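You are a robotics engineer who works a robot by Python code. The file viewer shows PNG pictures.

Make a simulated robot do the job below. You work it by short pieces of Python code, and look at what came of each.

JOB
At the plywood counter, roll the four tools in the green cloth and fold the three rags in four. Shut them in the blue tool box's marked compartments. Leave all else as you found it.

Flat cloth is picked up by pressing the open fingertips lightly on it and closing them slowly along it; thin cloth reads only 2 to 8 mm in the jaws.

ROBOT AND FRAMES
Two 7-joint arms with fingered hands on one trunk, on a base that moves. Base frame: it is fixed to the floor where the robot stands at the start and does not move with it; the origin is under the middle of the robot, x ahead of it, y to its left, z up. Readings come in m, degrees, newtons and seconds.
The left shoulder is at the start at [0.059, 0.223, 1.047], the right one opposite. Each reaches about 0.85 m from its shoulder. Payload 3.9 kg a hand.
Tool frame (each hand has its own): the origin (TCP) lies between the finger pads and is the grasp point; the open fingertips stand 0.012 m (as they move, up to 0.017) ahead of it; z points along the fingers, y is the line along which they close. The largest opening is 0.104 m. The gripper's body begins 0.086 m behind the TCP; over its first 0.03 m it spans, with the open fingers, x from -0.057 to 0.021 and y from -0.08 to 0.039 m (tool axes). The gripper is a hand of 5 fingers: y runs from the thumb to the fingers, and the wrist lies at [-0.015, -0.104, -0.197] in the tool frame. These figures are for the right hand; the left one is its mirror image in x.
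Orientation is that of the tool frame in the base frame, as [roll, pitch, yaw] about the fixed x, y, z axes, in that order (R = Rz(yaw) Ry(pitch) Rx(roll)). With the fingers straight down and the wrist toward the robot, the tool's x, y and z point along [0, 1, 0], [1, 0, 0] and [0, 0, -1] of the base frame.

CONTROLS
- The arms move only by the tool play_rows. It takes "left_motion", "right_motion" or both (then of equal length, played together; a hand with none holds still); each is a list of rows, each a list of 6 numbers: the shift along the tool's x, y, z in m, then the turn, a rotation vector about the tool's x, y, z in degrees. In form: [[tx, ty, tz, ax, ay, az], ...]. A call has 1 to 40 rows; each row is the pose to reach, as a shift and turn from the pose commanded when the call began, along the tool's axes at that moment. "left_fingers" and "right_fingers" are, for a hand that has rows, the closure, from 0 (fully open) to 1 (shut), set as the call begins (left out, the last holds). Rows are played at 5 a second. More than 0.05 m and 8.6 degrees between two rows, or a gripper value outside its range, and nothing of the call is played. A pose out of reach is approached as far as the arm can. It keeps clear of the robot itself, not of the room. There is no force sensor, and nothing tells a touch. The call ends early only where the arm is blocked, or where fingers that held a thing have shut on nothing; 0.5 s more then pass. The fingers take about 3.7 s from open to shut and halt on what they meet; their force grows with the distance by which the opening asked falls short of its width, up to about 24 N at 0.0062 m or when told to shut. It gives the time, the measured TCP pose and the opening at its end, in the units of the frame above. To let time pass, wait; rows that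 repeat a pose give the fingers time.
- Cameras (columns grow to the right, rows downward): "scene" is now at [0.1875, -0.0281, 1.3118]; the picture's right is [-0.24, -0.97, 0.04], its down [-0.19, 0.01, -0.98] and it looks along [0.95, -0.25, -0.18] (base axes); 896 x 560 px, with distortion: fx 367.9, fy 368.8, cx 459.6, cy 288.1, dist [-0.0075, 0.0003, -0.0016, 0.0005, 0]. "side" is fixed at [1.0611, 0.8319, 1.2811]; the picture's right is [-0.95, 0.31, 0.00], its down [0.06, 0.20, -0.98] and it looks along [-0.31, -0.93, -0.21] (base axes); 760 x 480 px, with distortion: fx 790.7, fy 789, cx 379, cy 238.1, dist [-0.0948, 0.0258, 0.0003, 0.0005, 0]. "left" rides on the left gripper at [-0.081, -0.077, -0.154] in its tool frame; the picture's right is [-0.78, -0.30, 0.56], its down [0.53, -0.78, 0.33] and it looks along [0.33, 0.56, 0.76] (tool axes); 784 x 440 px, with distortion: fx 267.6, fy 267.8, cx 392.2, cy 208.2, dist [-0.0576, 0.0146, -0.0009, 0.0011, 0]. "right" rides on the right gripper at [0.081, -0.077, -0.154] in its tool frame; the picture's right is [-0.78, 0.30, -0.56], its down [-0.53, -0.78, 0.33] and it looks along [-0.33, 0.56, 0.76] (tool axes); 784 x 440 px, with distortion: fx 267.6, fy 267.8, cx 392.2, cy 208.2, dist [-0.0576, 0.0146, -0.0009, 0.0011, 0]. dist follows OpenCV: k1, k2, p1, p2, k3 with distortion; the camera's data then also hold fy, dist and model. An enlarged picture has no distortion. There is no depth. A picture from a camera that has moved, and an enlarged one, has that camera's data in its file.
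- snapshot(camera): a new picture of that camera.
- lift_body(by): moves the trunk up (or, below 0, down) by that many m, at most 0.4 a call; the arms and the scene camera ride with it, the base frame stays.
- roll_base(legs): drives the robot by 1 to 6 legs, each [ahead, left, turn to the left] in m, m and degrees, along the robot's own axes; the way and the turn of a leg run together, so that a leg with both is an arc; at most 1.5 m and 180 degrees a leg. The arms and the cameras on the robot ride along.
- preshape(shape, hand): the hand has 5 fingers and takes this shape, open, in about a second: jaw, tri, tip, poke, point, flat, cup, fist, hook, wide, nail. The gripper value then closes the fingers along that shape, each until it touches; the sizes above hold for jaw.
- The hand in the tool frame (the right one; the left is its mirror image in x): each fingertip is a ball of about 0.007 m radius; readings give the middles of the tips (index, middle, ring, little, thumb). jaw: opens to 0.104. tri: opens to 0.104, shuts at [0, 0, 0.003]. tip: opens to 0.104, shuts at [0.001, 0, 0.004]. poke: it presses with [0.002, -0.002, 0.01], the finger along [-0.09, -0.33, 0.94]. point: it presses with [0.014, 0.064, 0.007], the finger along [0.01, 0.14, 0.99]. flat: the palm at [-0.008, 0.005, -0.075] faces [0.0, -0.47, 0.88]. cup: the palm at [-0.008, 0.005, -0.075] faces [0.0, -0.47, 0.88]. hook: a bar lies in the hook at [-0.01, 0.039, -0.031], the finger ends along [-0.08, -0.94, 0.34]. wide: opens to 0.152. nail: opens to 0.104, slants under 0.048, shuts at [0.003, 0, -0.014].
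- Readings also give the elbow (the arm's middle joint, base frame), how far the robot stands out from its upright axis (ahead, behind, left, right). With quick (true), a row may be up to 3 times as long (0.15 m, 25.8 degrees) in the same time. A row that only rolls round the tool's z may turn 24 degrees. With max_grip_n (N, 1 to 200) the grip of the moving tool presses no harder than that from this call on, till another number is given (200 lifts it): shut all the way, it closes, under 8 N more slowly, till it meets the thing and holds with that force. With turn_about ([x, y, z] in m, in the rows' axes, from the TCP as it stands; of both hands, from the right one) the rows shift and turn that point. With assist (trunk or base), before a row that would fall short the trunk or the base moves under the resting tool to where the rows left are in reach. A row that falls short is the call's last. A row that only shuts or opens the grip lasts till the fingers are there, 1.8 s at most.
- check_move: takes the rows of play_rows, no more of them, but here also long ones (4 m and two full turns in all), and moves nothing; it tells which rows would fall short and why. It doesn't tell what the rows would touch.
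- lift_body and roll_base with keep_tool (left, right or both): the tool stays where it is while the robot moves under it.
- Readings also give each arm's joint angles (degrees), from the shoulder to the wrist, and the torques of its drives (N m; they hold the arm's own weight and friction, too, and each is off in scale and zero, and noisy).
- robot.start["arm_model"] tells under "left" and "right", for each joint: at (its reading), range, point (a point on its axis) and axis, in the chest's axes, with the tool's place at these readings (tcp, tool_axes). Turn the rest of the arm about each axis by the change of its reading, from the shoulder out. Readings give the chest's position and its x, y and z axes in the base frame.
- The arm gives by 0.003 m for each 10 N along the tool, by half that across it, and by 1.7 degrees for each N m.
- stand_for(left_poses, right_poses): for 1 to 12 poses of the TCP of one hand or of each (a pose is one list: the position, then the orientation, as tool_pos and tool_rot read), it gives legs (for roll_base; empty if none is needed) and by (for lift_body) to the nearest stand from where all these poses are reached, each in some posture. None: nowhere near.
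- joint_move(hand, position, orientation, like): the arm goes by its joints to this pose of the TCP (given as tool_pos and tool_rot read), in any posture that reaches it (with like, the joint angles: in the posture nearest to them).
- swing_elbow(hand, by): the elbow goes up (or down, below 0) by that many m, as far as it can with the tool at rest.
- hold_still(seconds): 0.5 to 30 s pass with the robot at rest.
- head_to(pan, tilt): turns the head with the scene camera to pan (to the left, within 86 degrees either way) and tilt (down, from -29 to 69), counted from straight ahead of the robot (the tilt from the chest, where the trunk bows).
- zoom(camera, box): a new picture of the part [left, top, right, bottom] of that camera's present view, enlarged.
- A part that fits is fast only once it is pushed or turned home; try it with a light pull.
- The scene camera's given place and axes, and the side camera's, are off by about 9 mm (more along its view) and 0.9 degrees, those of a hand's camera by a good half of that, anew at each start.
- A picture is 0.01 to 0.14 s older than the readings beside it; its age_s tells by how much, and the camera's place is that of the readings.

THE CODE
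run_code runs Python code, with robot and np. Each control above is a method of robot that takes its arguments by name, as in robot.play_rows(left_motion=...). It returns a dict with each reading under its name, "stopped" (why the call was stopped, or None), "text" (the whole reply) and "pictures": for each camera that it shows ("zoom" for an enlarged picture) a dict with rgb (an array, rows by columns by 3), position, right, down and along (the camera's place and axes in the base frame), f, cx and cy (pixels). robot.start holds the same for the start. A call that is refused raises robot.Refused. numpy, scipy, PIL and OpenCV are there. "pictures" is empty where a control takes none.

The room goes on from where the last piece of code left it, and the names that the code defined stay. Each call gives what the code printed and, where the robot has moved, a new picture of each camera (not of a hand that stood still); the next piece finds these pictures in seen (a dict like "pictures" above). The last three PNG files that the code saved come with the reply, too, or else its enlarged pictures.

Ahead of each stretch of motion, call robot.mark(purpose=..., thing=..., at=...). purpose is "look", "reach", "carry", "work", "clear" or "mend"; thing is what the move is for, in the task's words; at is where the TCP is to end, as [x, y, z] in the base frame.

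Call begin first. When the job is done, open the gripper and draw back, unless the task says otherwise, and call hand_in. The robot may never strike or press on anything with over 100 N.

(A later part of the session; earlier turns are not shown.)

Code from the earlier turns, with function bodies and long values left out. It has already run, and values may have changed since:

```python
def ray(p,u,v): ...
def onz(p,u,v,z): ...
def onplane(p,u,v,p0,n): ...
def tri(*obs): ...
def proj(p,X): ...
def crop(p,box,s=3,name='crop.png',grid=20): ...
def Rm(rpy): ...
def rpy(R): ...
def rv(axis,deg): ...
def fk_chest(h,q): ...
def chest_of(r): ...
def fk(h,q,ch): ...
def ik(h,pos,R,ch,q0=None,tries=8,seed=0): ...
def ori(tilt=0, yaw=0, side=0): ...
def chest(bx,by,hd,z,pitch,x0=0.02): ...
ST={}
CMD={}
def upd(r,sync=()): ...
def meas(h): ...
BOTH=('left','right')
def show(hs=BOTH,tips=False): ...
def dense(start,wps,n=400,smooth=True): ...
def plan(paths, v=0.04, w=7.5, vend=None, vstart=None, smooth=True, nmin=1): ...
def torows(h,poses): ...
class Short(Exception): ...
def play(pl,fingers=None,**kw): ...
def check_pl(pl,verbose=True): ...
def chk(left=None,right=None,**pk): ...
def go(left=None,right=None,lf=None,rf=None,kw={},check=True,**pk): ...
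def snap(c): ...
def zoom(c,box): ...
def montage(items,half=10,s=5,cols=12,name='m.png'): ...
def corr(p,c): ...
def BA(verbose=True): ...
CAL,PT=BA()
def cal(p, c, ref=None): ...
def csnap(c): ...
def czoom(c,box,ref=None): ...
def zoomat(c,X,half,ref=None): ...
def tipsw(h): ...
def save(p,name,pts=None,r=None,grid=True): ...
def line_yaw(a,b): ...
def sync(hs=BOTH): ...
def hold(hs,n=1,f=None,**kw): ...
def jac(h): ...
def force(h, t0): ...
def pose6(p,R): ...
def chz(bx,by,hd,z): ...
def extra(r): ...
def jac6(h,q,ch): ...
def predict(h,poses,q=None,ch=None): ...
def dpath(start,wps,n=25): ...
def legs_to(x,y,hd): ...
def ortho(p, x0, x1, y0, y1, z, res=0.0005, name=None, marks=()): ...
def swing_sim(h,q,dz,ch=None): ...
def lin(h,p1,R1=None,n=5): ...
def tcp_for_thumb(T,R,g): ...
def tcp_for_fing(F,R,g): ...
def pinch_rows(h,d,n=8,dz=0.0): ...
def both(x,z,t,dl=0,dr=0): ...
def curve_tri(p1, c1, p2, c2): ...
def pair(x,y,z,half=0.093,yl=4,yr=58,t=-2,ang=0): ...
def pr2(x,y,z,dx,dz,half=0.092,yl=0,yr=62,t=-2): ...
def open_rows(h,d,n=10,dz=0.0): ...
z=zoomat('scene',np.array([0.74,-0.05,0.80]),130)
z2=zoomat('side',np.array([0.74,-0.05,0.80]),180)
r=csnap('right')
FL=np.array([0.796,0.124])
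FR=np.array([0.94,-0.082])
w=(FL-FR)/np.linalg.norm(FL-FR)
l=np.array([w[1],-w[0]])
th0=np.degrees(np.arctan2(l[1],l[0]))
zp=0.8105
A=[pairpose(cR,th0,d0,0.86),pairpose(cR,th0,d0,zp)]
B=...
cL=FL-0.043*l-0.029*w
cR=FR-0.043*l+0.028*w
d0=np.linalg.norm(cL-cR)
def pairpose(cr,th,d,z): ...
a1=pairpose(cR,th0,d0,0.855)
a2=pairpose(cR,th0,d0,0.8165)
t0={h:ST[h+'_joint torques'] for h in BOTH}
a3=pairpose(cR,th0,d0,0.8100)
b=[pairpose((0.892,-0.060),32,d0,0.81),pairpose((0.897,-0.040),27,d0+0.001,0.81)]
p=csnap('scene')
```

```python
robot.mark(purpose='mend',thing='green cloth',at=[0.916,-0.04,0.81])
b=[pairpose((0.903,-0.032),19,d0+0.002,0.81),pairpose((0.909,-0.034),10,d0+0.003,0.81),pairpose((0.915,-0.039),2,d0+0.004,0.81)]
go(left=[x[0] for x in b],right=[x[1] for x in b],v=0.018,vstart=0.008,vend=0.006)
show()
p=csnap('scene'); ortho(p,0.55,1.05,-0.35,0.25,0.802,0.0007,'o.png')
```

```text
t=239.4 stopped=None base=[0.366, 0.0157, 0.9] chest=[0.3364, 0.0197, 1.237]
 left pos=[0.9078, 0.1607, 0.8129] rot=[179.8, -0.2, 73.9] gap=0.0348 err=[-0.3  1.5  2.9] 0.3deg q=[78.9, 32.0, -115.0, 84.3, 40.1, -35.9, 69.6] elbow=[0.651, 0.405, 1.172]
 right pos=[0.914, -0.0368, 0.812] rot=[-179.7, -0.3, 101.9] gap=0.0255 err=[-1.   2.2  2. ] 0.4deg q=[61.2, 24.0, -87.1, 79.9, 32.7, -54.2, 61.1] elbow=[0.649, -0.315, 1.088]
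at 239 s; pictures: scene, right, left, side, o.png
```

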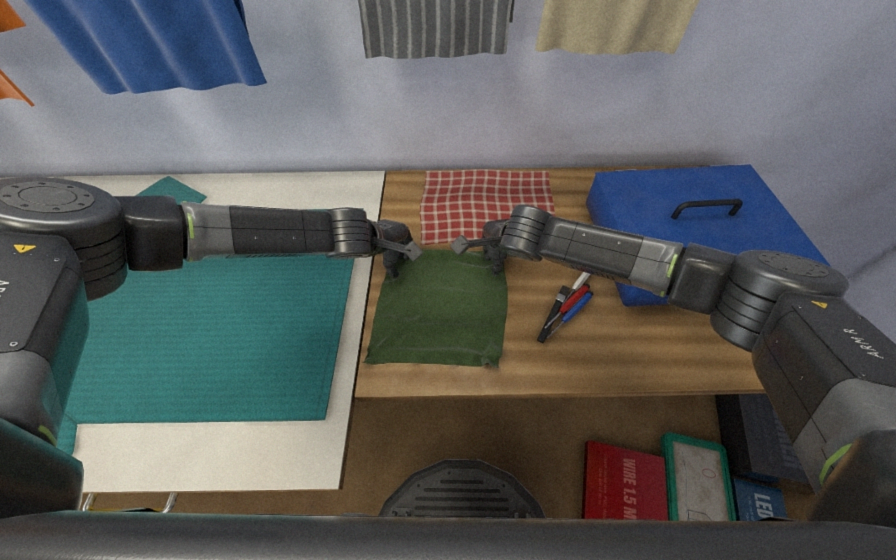

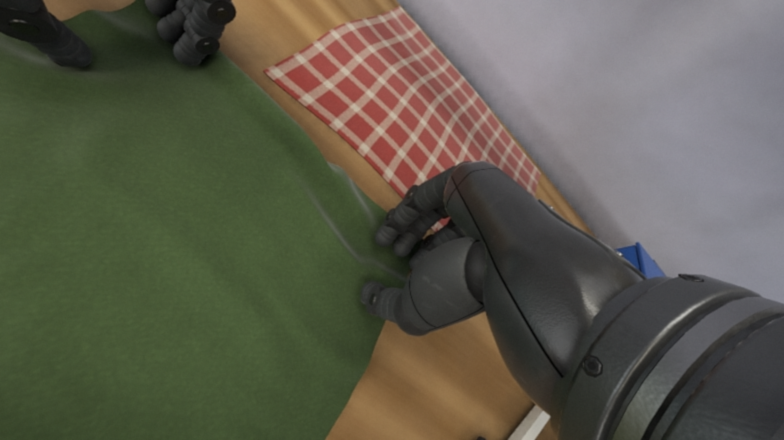

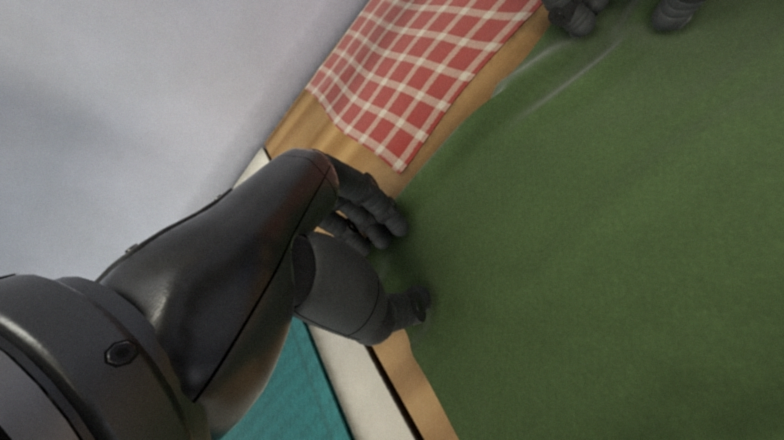

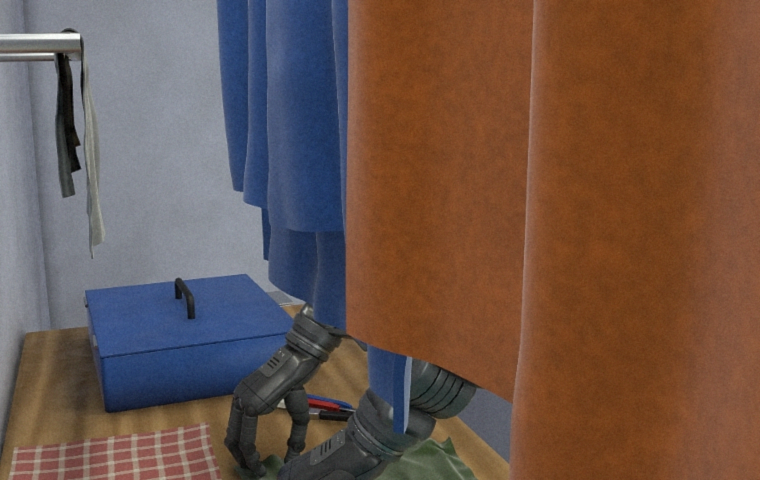

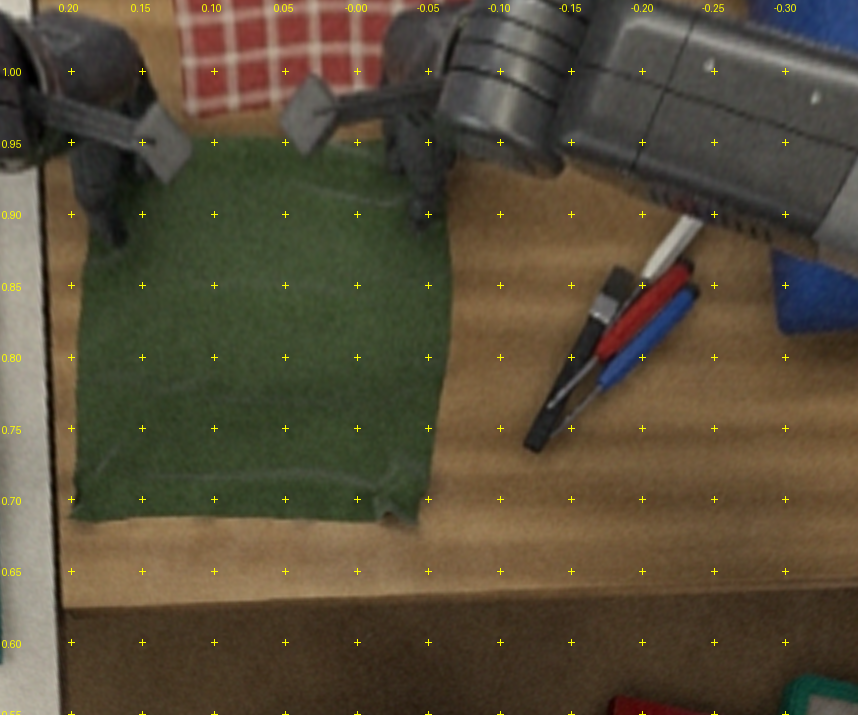

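```python
z=zoomat('scene',np.array([0.72,0.07,0.80]),85); save(z,'a.png')
zt=zoomat('scene',np.array([0.82,-0.19,0.80]),75); save(zt,'b.png')
z2=zoomat('side',np.array([0.72,0.03,0.80]),90); save(z2,'c.png')
show(tips=True)
```

```text
t=239.4 stopped=None base=[0.366, 0.0157, 0.9] chest=[0.3364, 0.0197, 1.237]
 left pos=[0.9078, 0.1607, 0.8129] rot=[179.8, -0.2, 73.9] gap=0.0348 err=[-0.3  1.5  2.9] 0.3deg q=[78.9, 32.0, -115.0, 84.3, 40.1, -35.9, 69.6] elbow=[0.651, 0.405, 1.172]
   tips=[[0.9304, 0.1481, 0.8086], [0.9341, 0.1644, 0.8085], [0.941, 0.1799, 0.812], [0.946, 0.1944, 0.824], [0.8827, 0.1681, 0.8094]] tq=[18.68, 1.25, 4.61, -1.09, -0.27, 0.0, 0.12]
 right pos=[0.914, -0.0368, 0.812] rot=[-179.7, -0.3, 101.9] gap=0.0255 err=[-1.   2.2  2. ] 0.4deg q=[61.2, 24.0, -87.1, 79.9, 32.7, -54.2, 61.1] elbow=[0.649, -0.315, 1.088]
   tips=[[0.9316, -0.0273, 0.8081], [0.9358, -0.0427, 0.8081], [0.9324, -0.0604, 0.8118], [0.9379, -0.0742, 0.8236], [0.8925, -0.0414, 0.8097]] tq=[20.47, 0.67, 4.16, 0.2, -0.58, 0.21, 0.03]
at 239 s; pictures: a.png, b.png, c.png
```

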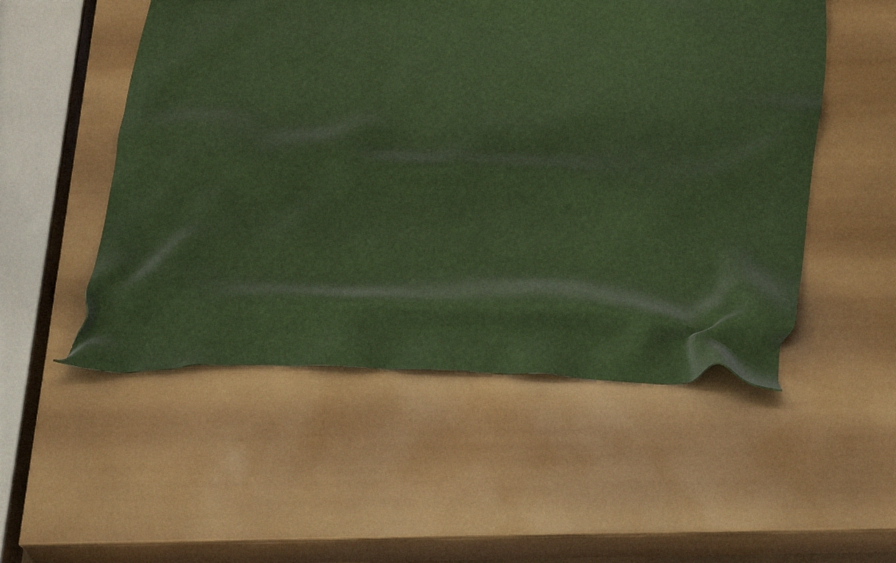

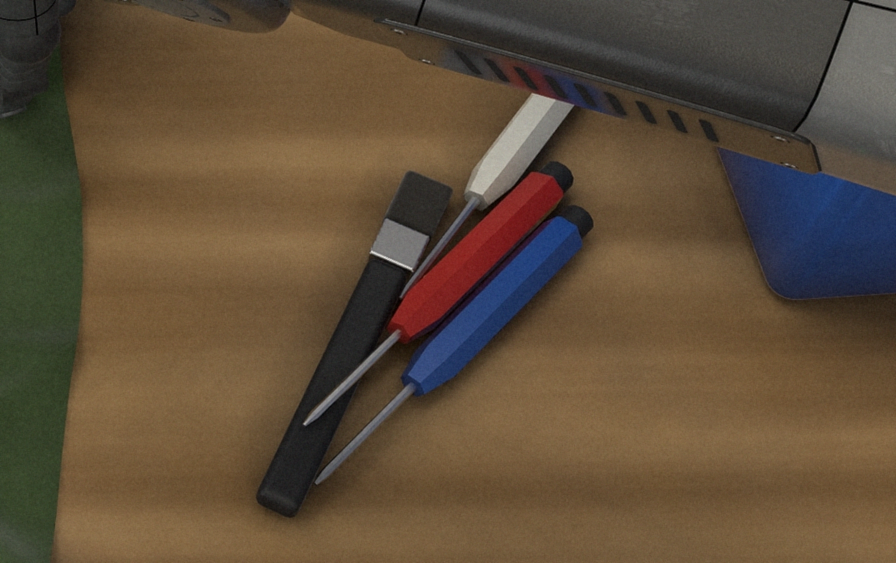

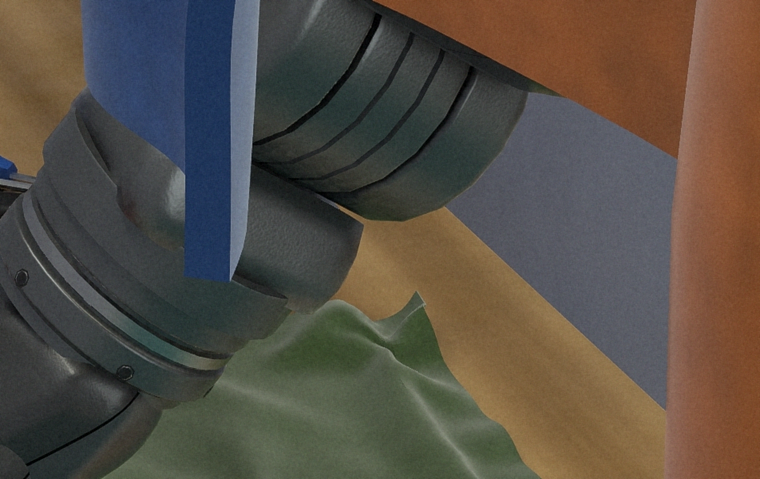

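```python
Z=0.809
T={'blue':[onz(zt,585,212,Z),onz(zt,413,385,Z),onz(zt,318,483,Z)],
   'red':[onz(zt,563,170,Z),onz(zt,400,330,Z),onz(zt,305,425,0.812)],
   'white':[onz(zt,550,100,Z),onz(zt,478,200,Z),onz(zt,402,297,Z)],
   'brush':[onz(zt,430,182,0.807),onz(zt,398,245,0.808),onz(zt,277,505,0.808)]}
for k,v in T.items():
    d=v[2]-v[0]; print(k,np.round(v,4).tolist(),'len',round(np.linalg.norm(d[:2]),4),'yaw',round(np.degrees(np.arctan2(d[1],d[0]))-90,1))
ortho(zt,0.72,0.90,-0.27,-0.10,0.809,0.0002,'o.png')
```

```text
blue [[0.8436, -0.2357, 0.809], [0.776, -0.169, 0.809], [0.7405, -0.1348, 0.809]] len 0.1443 yaw 45.6
red [[0.8607, -0.2313, 0.809], [0.7963, -0.1675, 0.809], [0.7592, -0.1322, 0.812]] len 0.1418 yaw 45.7
white [[0.8904, -0.2318, 0.809], [0.8478, -0.2005, 0.809], [0.8089, -0.1698, 0.809]] len 0.1024 yaw 52.7
brush [[0.8562, -0.1859, 0.807], [0.8298, -0.1714, 0.808], [0.7332, -0.1215, 0.808]] len 0.1388 yaw 62.4
at 239 s; pictures: o.png
```

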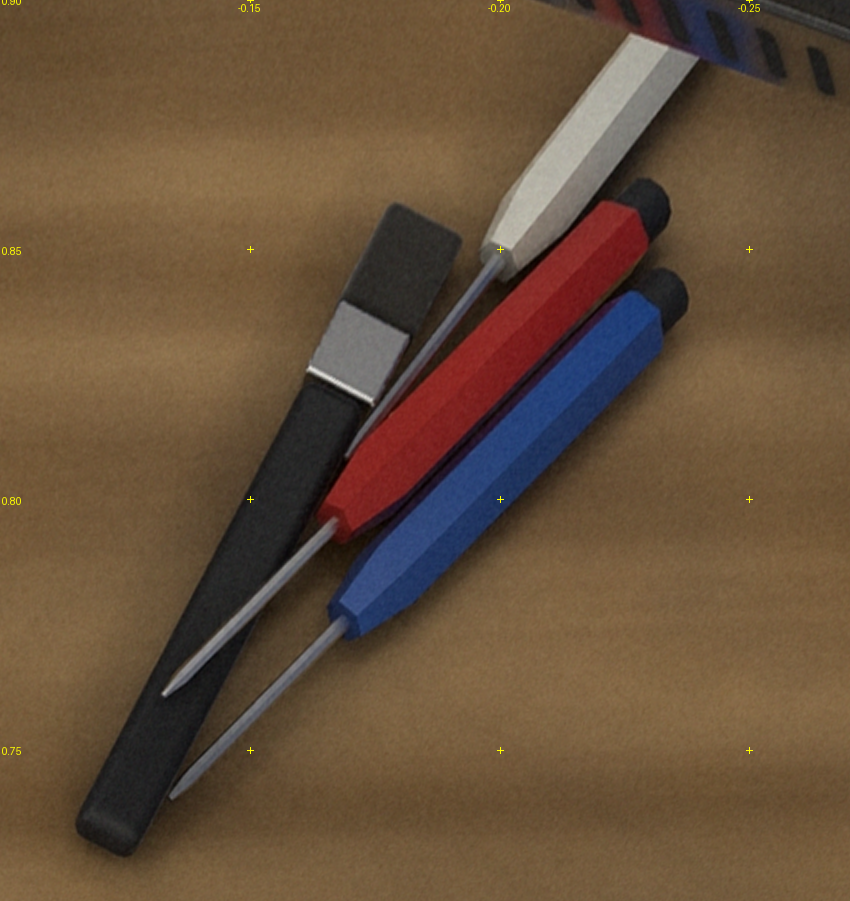

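```python
robot.mark(purpose='clear',thing='green cloth',at=list(CMD['right'][0]+[0,0,0.05]))
go(left=[(CMD['left'][0]+[-0.003,0.003,0.05],CMD['left'][1])],right=[(CMD['right'][0]+[-0.003,-0.003,0.05],CMD['right'][1])],lf=0.56,rf=0.63,vstart=0.008,vend=0.02)
show()
```

```text
t=240.7 stopped=None base=[0.366, 0.0157, 0.9] chest=[0.3385, 0.0197, 1.236]
 left pos=[0.9045, 0.164, 0.8598] rot=[-179.8, -0.2, 73.9] gap=0.0459 err=[-0.6  1.8 -0.2] 0.3deg q=[84.8, 35.3, -114.5, 91.2, 45.5, -40.0, 66.7] elbow=[0.646, 0.421, 1.201]
 right pos=[0.9114, -0.0409, 0.86] rot=[-179.8, -0.2, 102.0] gap=0.0366 err=[-0.6  1.1 -0. ] 0.3deg q=[65.7, 27.2, -86.4, 87.3, 36.4, -59.6, 61.0] elbow=[0.654, -0.332, 1.112]
at 241 s; pictures: scene, right, left, side
```

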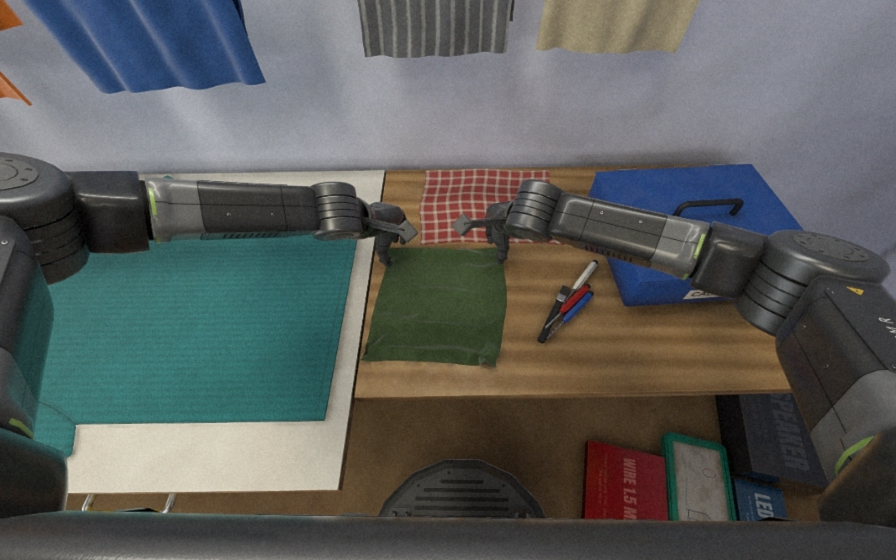

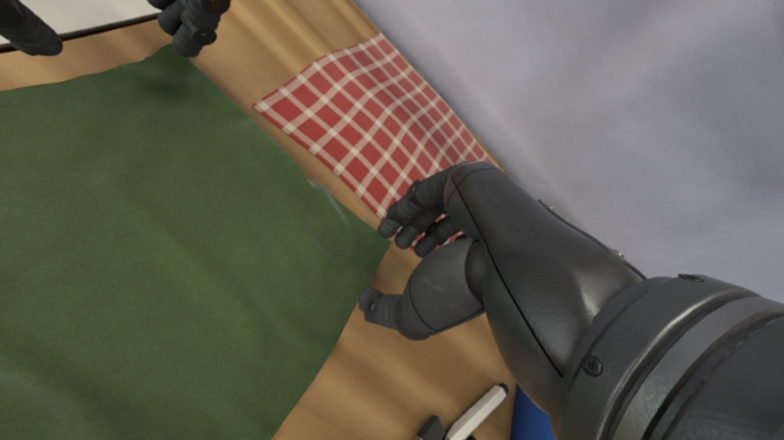

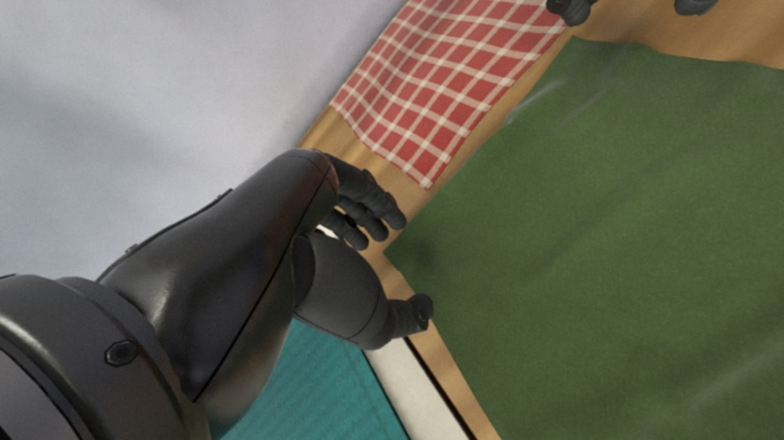

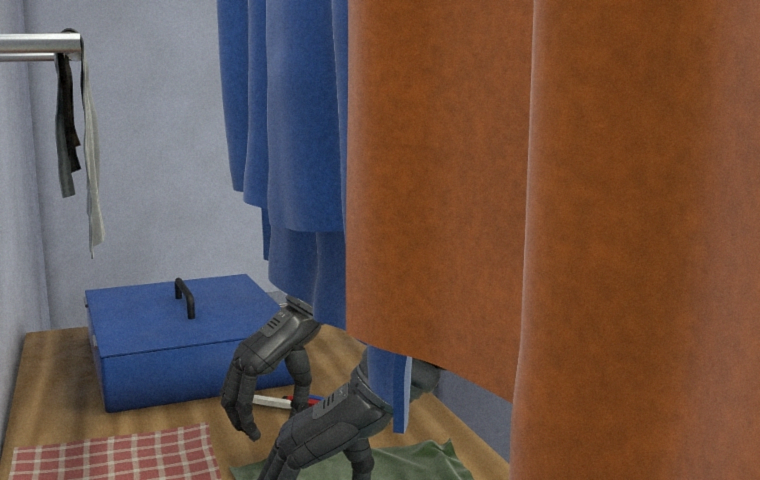

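```python
zt=zoomat('scene',np.array([0.86,-0.21,0.80]),60)
ortho(zt,0.80,0.95,-0.30,-0.15,0.809,0.0002,'o.png',marks=[(0.8478,-0.2005),(0.9225,-0.2575),(0.886,-0.2296)])
g=np.array([0.886,-0.2296,0.8135]); Rw=ori(5,52.7)
robot.mark(purpose='reach',thing='white screwdriver',at=list(g))
go(right=[(np.array([0.895,-0.15,0.885]),ori(3,38)),(g+[0.001,0.003,0.045],Rw),(g+[0,0,0.015],Rw)],
   left=[(np.array([0.85,0.22,0.89]),ori(0,-14)),(np.array([0.78,0.28,0.90]),ori(0,-10)),(np.array([0.76,0.29,0.90]),ori(0,-10))],rf=0.66)
show()
```

```text
t=242.8 stopped=None base=[0.366, 0.0157, 0.9] chest=[0.3367, 0.0195, 1.2376]
 left pos=[0.7588, 0.2914, 0.8995] rot=[179.8, -0.1, 80.0] gap=0.0459 err=[-1.2  1.4 -0.5] 0.2deg q=[88.1, 70.4, -117.5, 125.0, 32.9, -46.5, 69.9] elbow=[0.495, 0.547, 1.224]
 right pos=[0.8853, -0.2282, 0.8277] rot=[-175.3, -0.1, 142.5] gap=0.0348 err=[-0.7  1.4 -0.8] 0.4deg q=[64.0, 49.0, -85.8, 77.1, 93.8, -41.9, -32.1] elbow=[0.588, -0.435, 1.137]
at 243 s; pictures: scene, right, left, side, o.png
```

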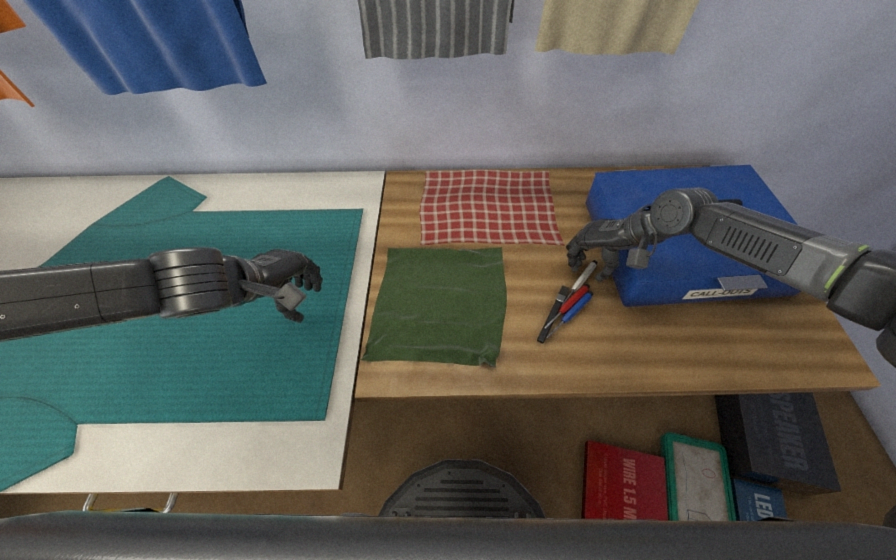

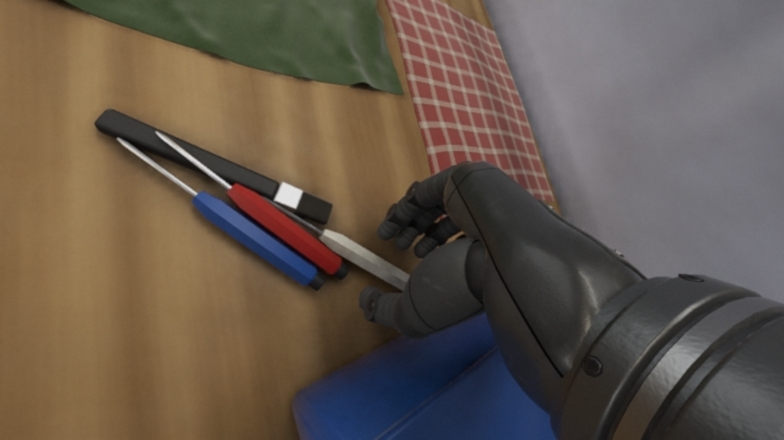

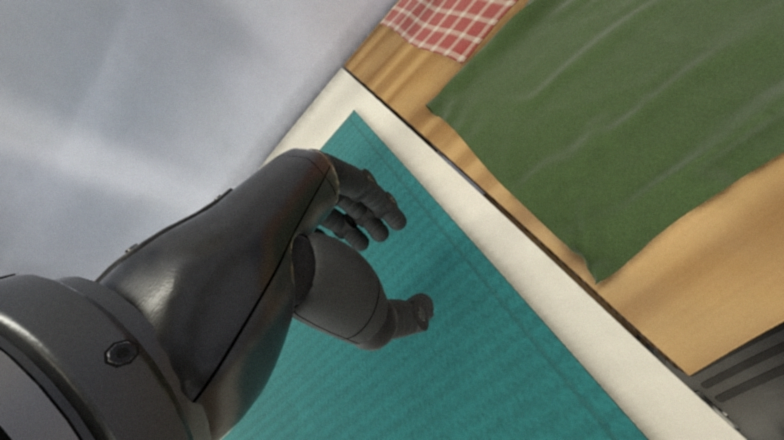

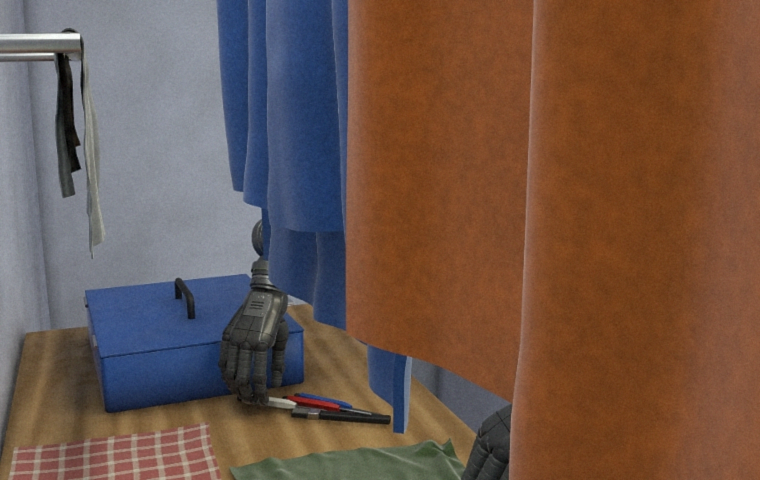

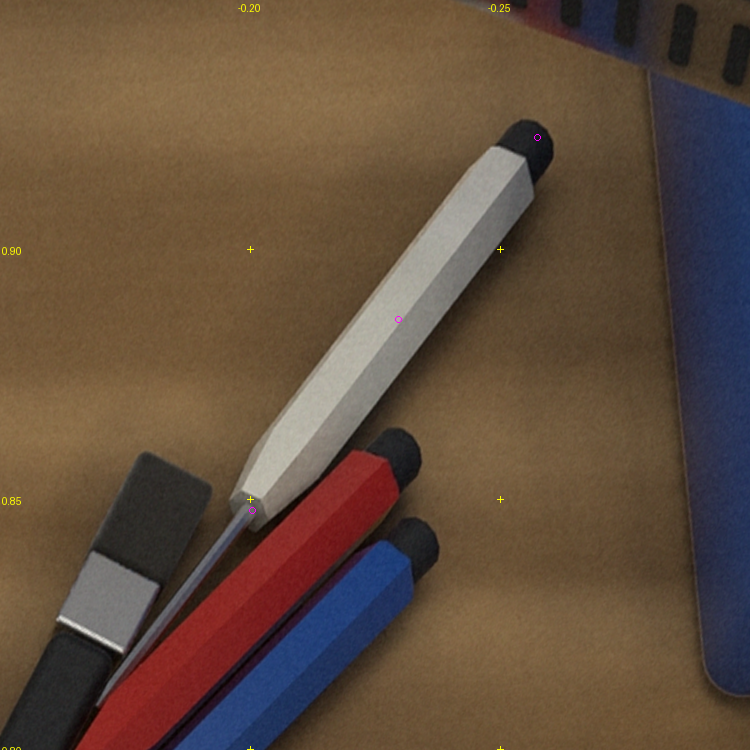

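```python
z=zoomat('scene',np.array([0.82,0.07,0.80]),115); ortho(z,0.65,1.0,-0.10,0.23,0.802,0.0004,'o.png')
z2=zoomat('left',np.array([0.93,0.15,0.80]),110); save(z2,'a.png')
z3=zoomat('side',np.array([0.84,-0.04,0.80]),150); save(z3,'b.png')
print({k:v for k,v in PT.items() if 'g' in k.lower()})
```

```text
{'gNL': array([0.6486, 0.1934, 0.8006]), 'gNR': array([ 0.6568, -0.0657,  0.7995]), 'gFR': array([ 0.9554, -0.0611,  0.8005]), 'gFL': array([0.9486, 0.1978, 0.8008]), 'grey': array([1.088 , 0.1903, 1.1342])}
at 243 s; pictures: o.png, a.png, b.png
```

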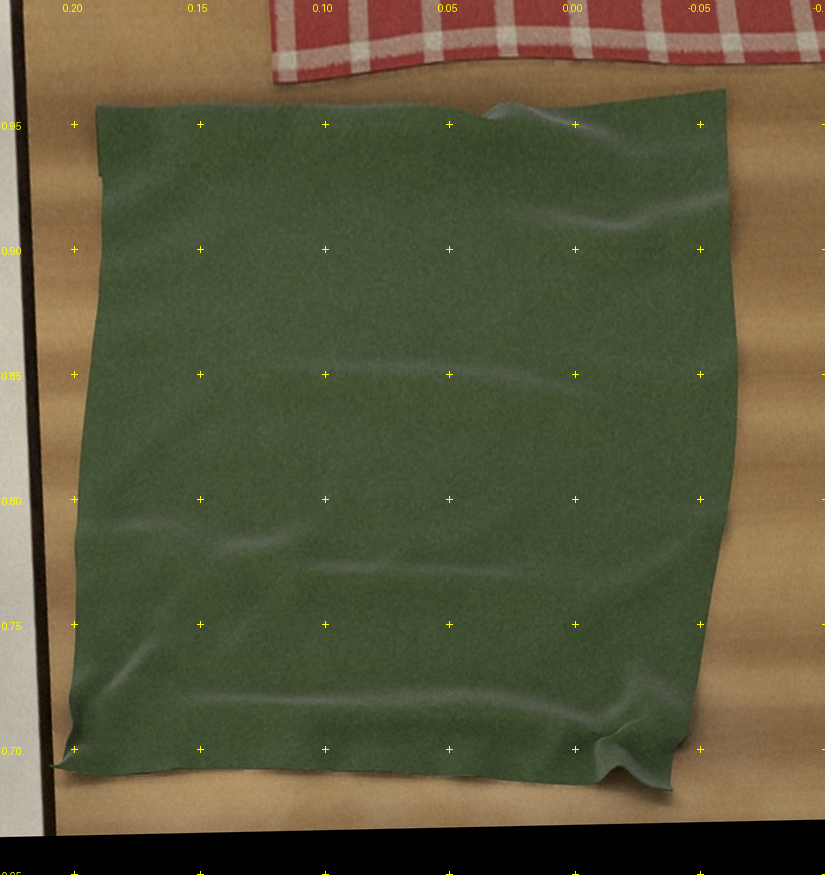

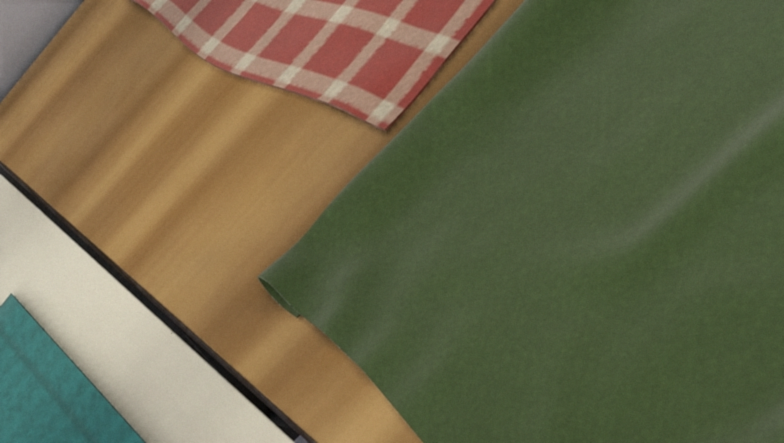

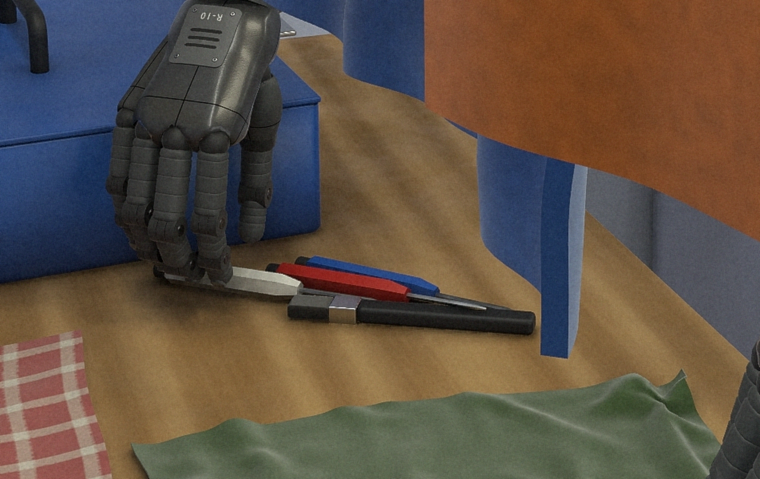

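```python
g=np.array([0.8868,-0.2298,0.8135])
go(right=[(g,Rw)],vend=0.006)
hold('right',1,1.0,max_grip_n=10)
show(('right',))
robot.mark(purpose='carry',thing='white screwdriver',at=[0.787,0.046,0.816])
go(right=[(g+[0.003,-0.001,0.012],Rw),(g+[0.002,0.003,0.04],Rw)],vstart=0.006,vend=0.02)
show(('right',))
pw=np.array([0.787,0.046,0.8165])
for o in predict('right',dpath(CMD['right'],[(np.array([0.83,-0.07,0.875]),ori(5,25)),(pw+[0,0,0.03],ori(5,0)),(pw,ori(5,0)),(pw+[0.024,0,0.004],ori(22,0))]))[::6]: print(np.round(o[0]),np.round(o[1],3),round(o[3],4))
```

```text
t=246.0 stopped=None base=[0.366, 0.0157, 0.9] chest=[0.3368, 0.0196, 1.2376]
 right pos=[0.8862, -0.2291, 0.8138] rot=[-175.3, 0.0, 142.5] gap=0.0067 err=[-0.6  0.7  0.3] 0.4deg q=[62.5, 48.0, -85.5, 75.0, 94.2, -40.9, -33.8] elbow=[0.589, -0.431, 1.13]
t=246.9 stopped=None base=[0.366, 0.0157, 0.9] chest=[0.3366, 0.0197, 1.2373]
 right pos=[0.8883, -0.2261, 0.8535] rot=[-175.2, 0.0, 142.4] gap=0.0067 err=[-0.5  0.7  0. ] 0.4deg q=[67.6, 50.1, -86.9, 79.4, 94.0, -43.8, -29.7] elbow=[0.59, -0.439, 1.151]
[ 67.  50. -87.  79.  95. -44. -31.] [ 0.591 -0.436  1.151] 0.0
[ 70.  46. -91.  98.  60. -47.  25.] [ 0.606 -0.422  1.154] 0.0
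[ 66.  32. -89. 106.  38. -68.  64.] [ 0.642 -0.356  1.118] 0.0
[ 59.  16. -90.  98.  27. -84.  87.] [ 0.653 -0.267  1.071] 0.0
[ 61.  11. -84.  80.  48. -79.  71.] [ 0.663 -0.243  1.081] 0.0
at 247 s; pictures: scene, right, side
```

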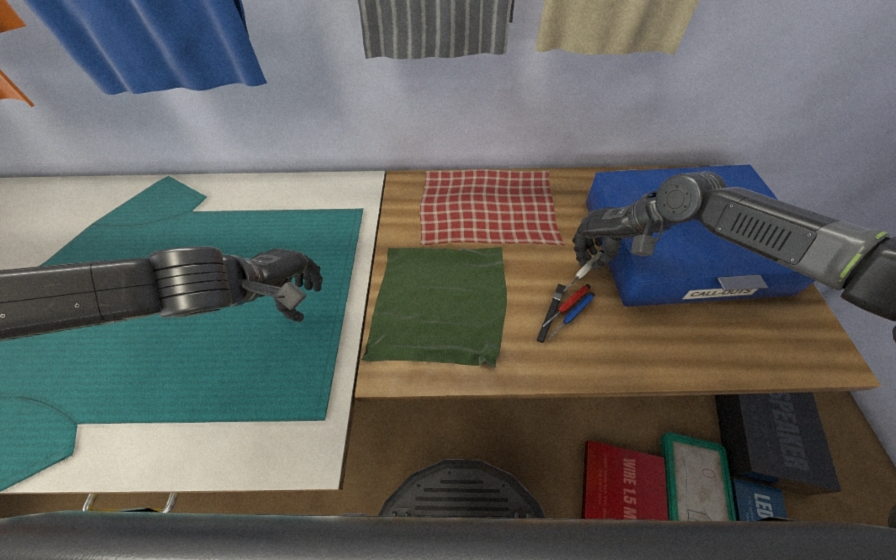

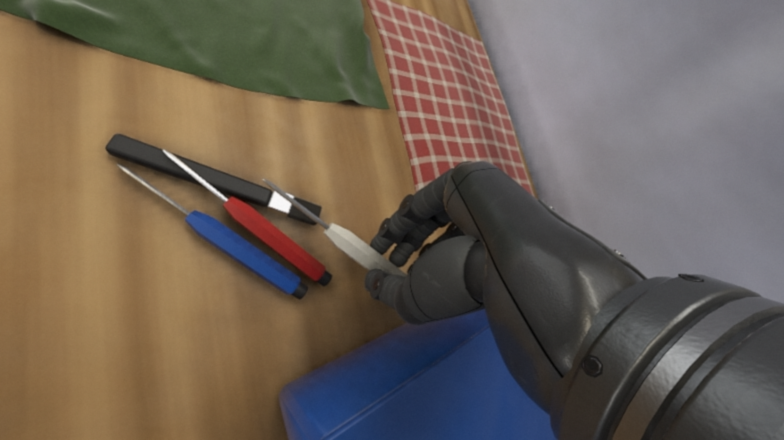

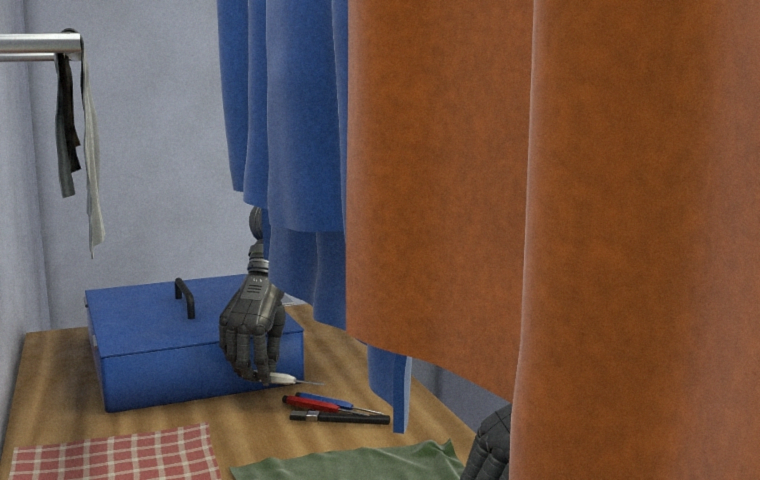

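```python
za=zoomat('scene',np.array([0.85,-0.20,0.83]),60); save(za,'a.png')
zb=zoomat('right',np.array([0.85,-0.20,0.84]),130); save(zb,'b.png')
zc=zoomat('side',np.array([0.85,-0.20,0.83]),80); save(zc,'c.png')
```

```text
at 247 s; pictures: a.png, b.png, c.png
```

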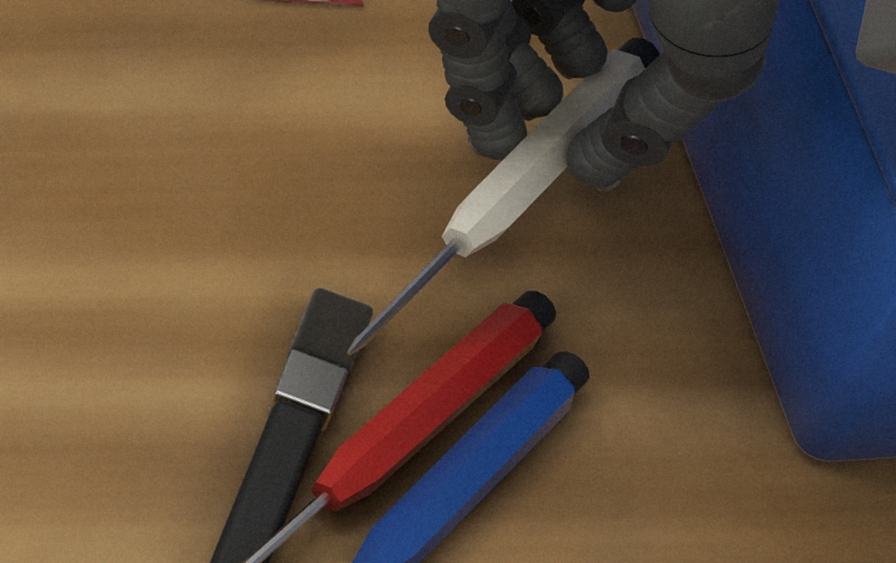

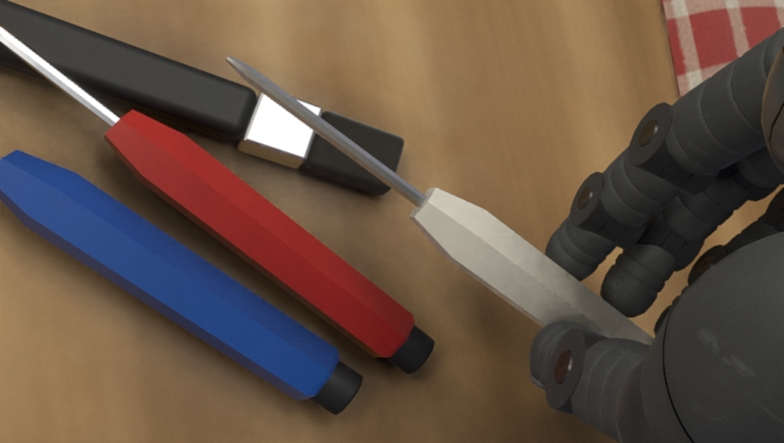

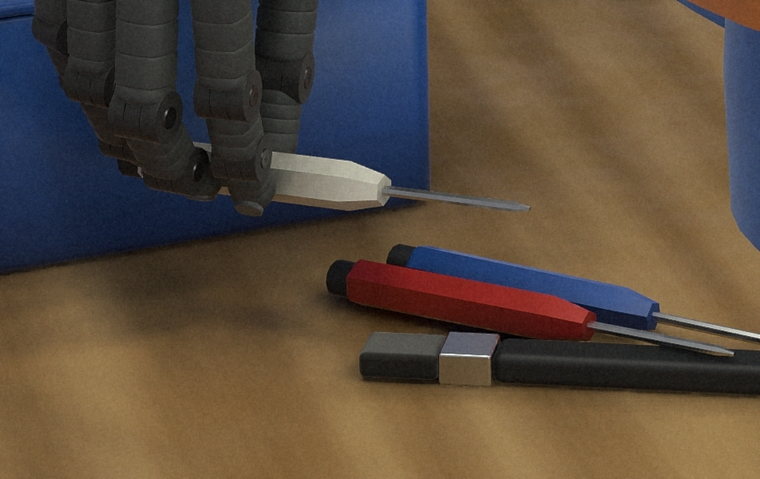

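```python
tip=tri((za,350,353),(zb,227,58),(zc,531,208)); neck=tri((za,455,244),(zb,420,200),(zc,385,190))
print(tip,neck)
tip=np.array(tip[0] if isinstance(tip,tuple) else tip); neck=np.array(neck[0] if isinstance(neck,tuple) else neck)
p,R=meas('right'); print('tool frame',R.T@(tip-p),R.T@(neck-p))
d=tip-neck; print(np.degrees(np.arctan2(d[1],d[0]))-90,np.degrees(np.arcsin(d[2]/np.linalg.norm(d))))
print('red neck',tri((za,324,498),(zb,117,121),(zc,590,325)),'red tip')
zt=zoomat('scene',np.array([0.80,-0.18,0.80]),60); ortho(zt,0.72,0.89,-0.27,-0.10,0.8085,0.0002,'o.png')
show(('right',),tips=True)
```

```text
(array([ 0.8142, -0.1641,  0.8508]), [0.0003, 0.001, 0.0012]) (array([ 0.8508, -0.1969,  0.8481]), [0.0002, 0.0008, 0.0007])
tool frame [0.0966 0.0041 0.0023] [0.0475 0.0007 0.0054]
48.1361505574998 3.2342334040108702
red neck (array([ 0.7961, -0.1643,  0.8107]), [0.0003, 0.0012, 0.001]) red tip
t=246.9 stopped=None base=[0.366, 0.0157, 0.9] chest=[0.3366, 0.0197, 1.2373]
 right pos=[0.8883, -0.2261, 0.8535] rot=[-175.2, 0.0, 142.4] gap=0.0067 err=[-0.5  0.7  0. ] 0.4deg q=[67.6, 50.1, -86.9, 79.4, 94.0, -43.8, -29.7] elbow=[0.59, -0.439, 1.151]
   tips=[[0.8885, -0.2134, 0.8472], [0.902, -0.2254, 0.8499], [0.9139, -0.2381, 0.8521], [0.9257, -0.2462, 0.8647], [0.8799, -0.2363, 0.8515]] tq=[21.27, 3.78, 5.55, 0.01, 0.33, 0.51, 0.03]
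at 247 s; pictures: o.png
```

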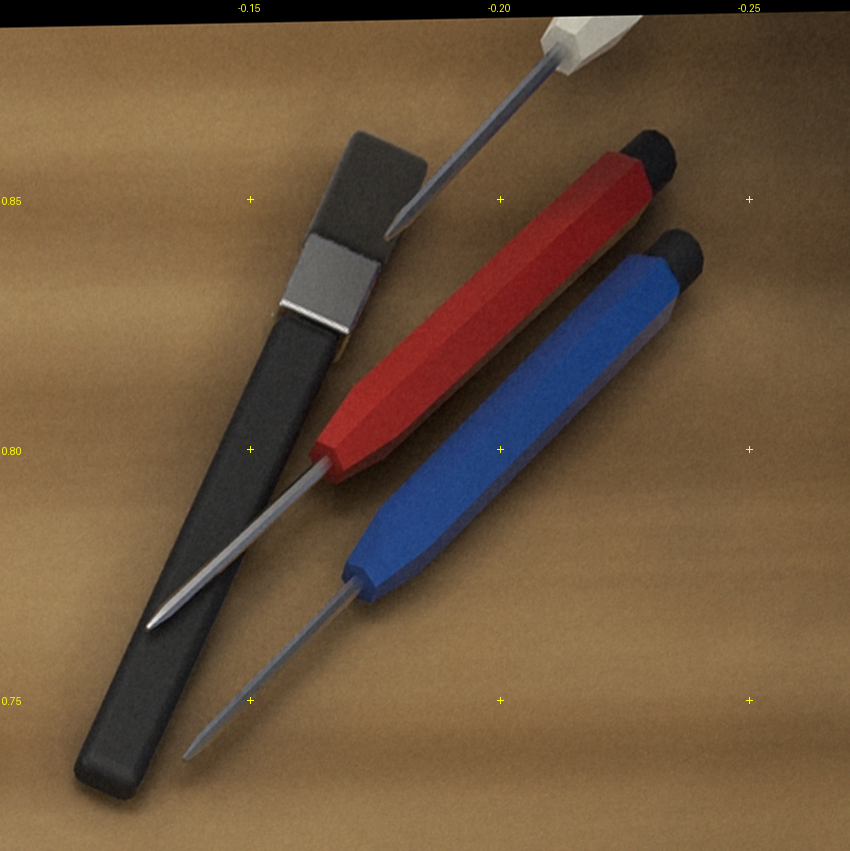

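```python
pw=np.array([0.789,0.046,0.8170]); Rp=ori(5,4)
robot.mark(purpose='carry',thing='white screwdriver',at=list(pw))
go(right=[(np.array([0.84,-0.09,0.875]),ori(5,28)),(pw+[0.003,-0.008,0.03],Rp),(pw,Rp)],vend=0.005,vstart=0.025)
robot.mark(purpose='clear',thing='white screwdriver',at=list(pw+[0,0,0.04]))
hold('right',1,0.72)
go(right=[(pw+[0,-0.003,0.04],Rp)],vstart=0.01,vend=0.02)
show(('right',))
```

```text
t=253.0 stopped=None base=[0.366, 0.0157, 0.9] chest=[0.3368, 0.0212, 1.2365]
 right pos=[0.7889, 0.0435, 0.8569] rot=[-174.9, 0.1, 94.0] gap=0.0289 err=[-0.1  0.5 -0.1] 0.1deg q=[61.6, 17.3, -89.0, 101.4, 29.8, -83.6, 83.4] elbow=[0.659, -0.278, 1.084]
at 253 s; pictures: scene, right, side
```

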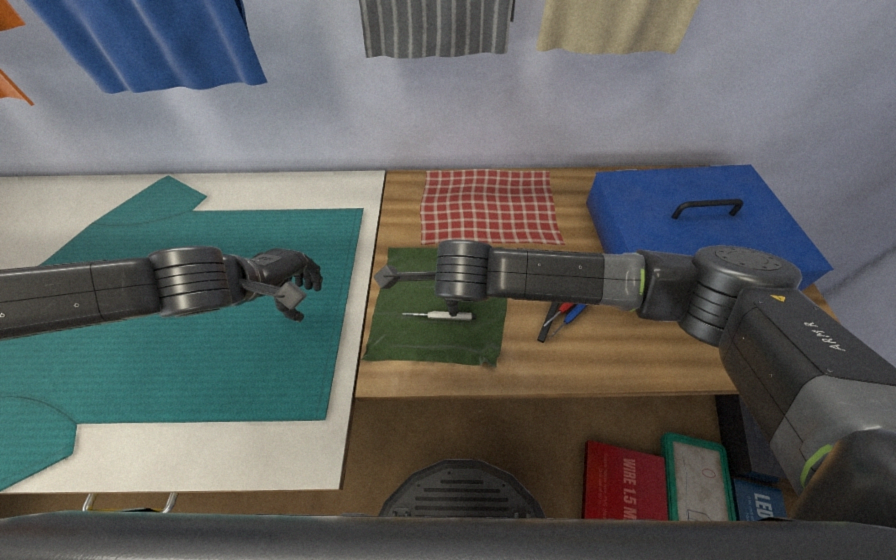

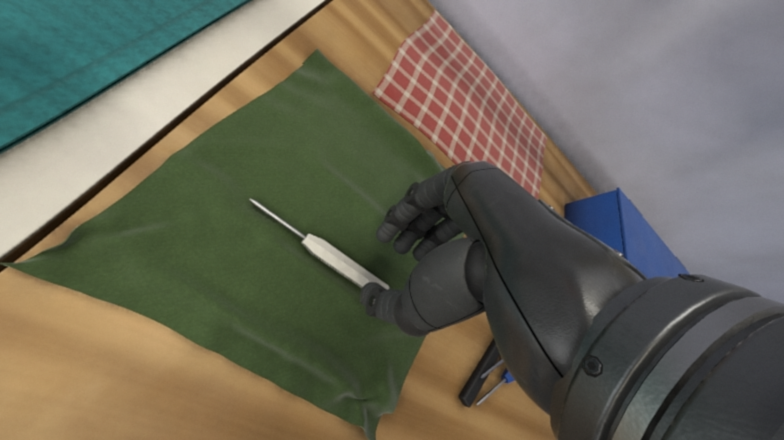

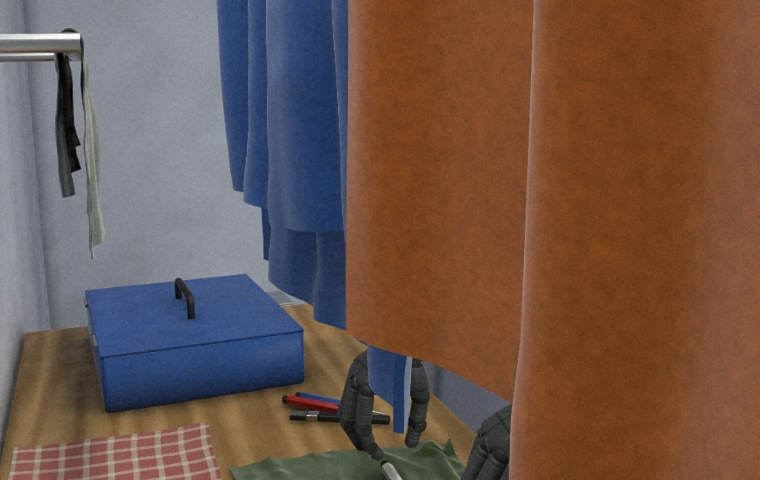

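```python
a=np.array([-0.697,0.717]); l=np.array([0.717,0.697])
g=np.r_[a*-0.724+l*0.444,0.8118]; Rg=ori(0,44.2); print(g)
robot.mark(purpose='reach',thing='red and blue screwdrivers',at=list(g))
go(right=[(np.array([0.81,-0.09,0.878]),ori(2,25)),(g+[0,0.003,0.04],Rg),(g+[0,0,0.014],Rg)],rf=0.585,vstart=0.025,vend=0.008)
show(('right',),tips=True)
zb=zoomat('right',np.r_[g[:2],0.81],130); save(zb,'b.png')
zt=zoomat('scene',np.array([0.79,0.07,0.80]),70); ortho(zt,0.72,0.86,-0.03,0.17,0.810,0.00025,'o.png')
```

```text
[ 0.823  -0.2096  0.8118]
t=255.2 stopped=None base=[0.366, 0.0157, 0.9] chest=[0.3366, 0.0195, 1.237]
 right pos=[0.8225, -0.2102, 0.825] rot=[-179.9, -0.1, 134.1] gap=0.0418 err=[-0.5 -0.6 -0.8] 0.2deg q=[68.5, 58.5, -100.2, 97.8, 72.1, -26.4, 1.8] elbow=[0.555, -0.47, 1.164]
   tips=[[0.8384, -0.1858, 0.8205], [0.8517, -0.1986, 0.8206], [0.8619, -0.2096, 0.8254], [0.8735, -0.2183, 0.8373], [0.8007, -0.2319, 0.8221]] tq=[16.83, 3.66, 5.36, 0.52, -0.12, 0.69, 0.1]
at 255 s; pictures: scene, right, side, b.png, o.png
```

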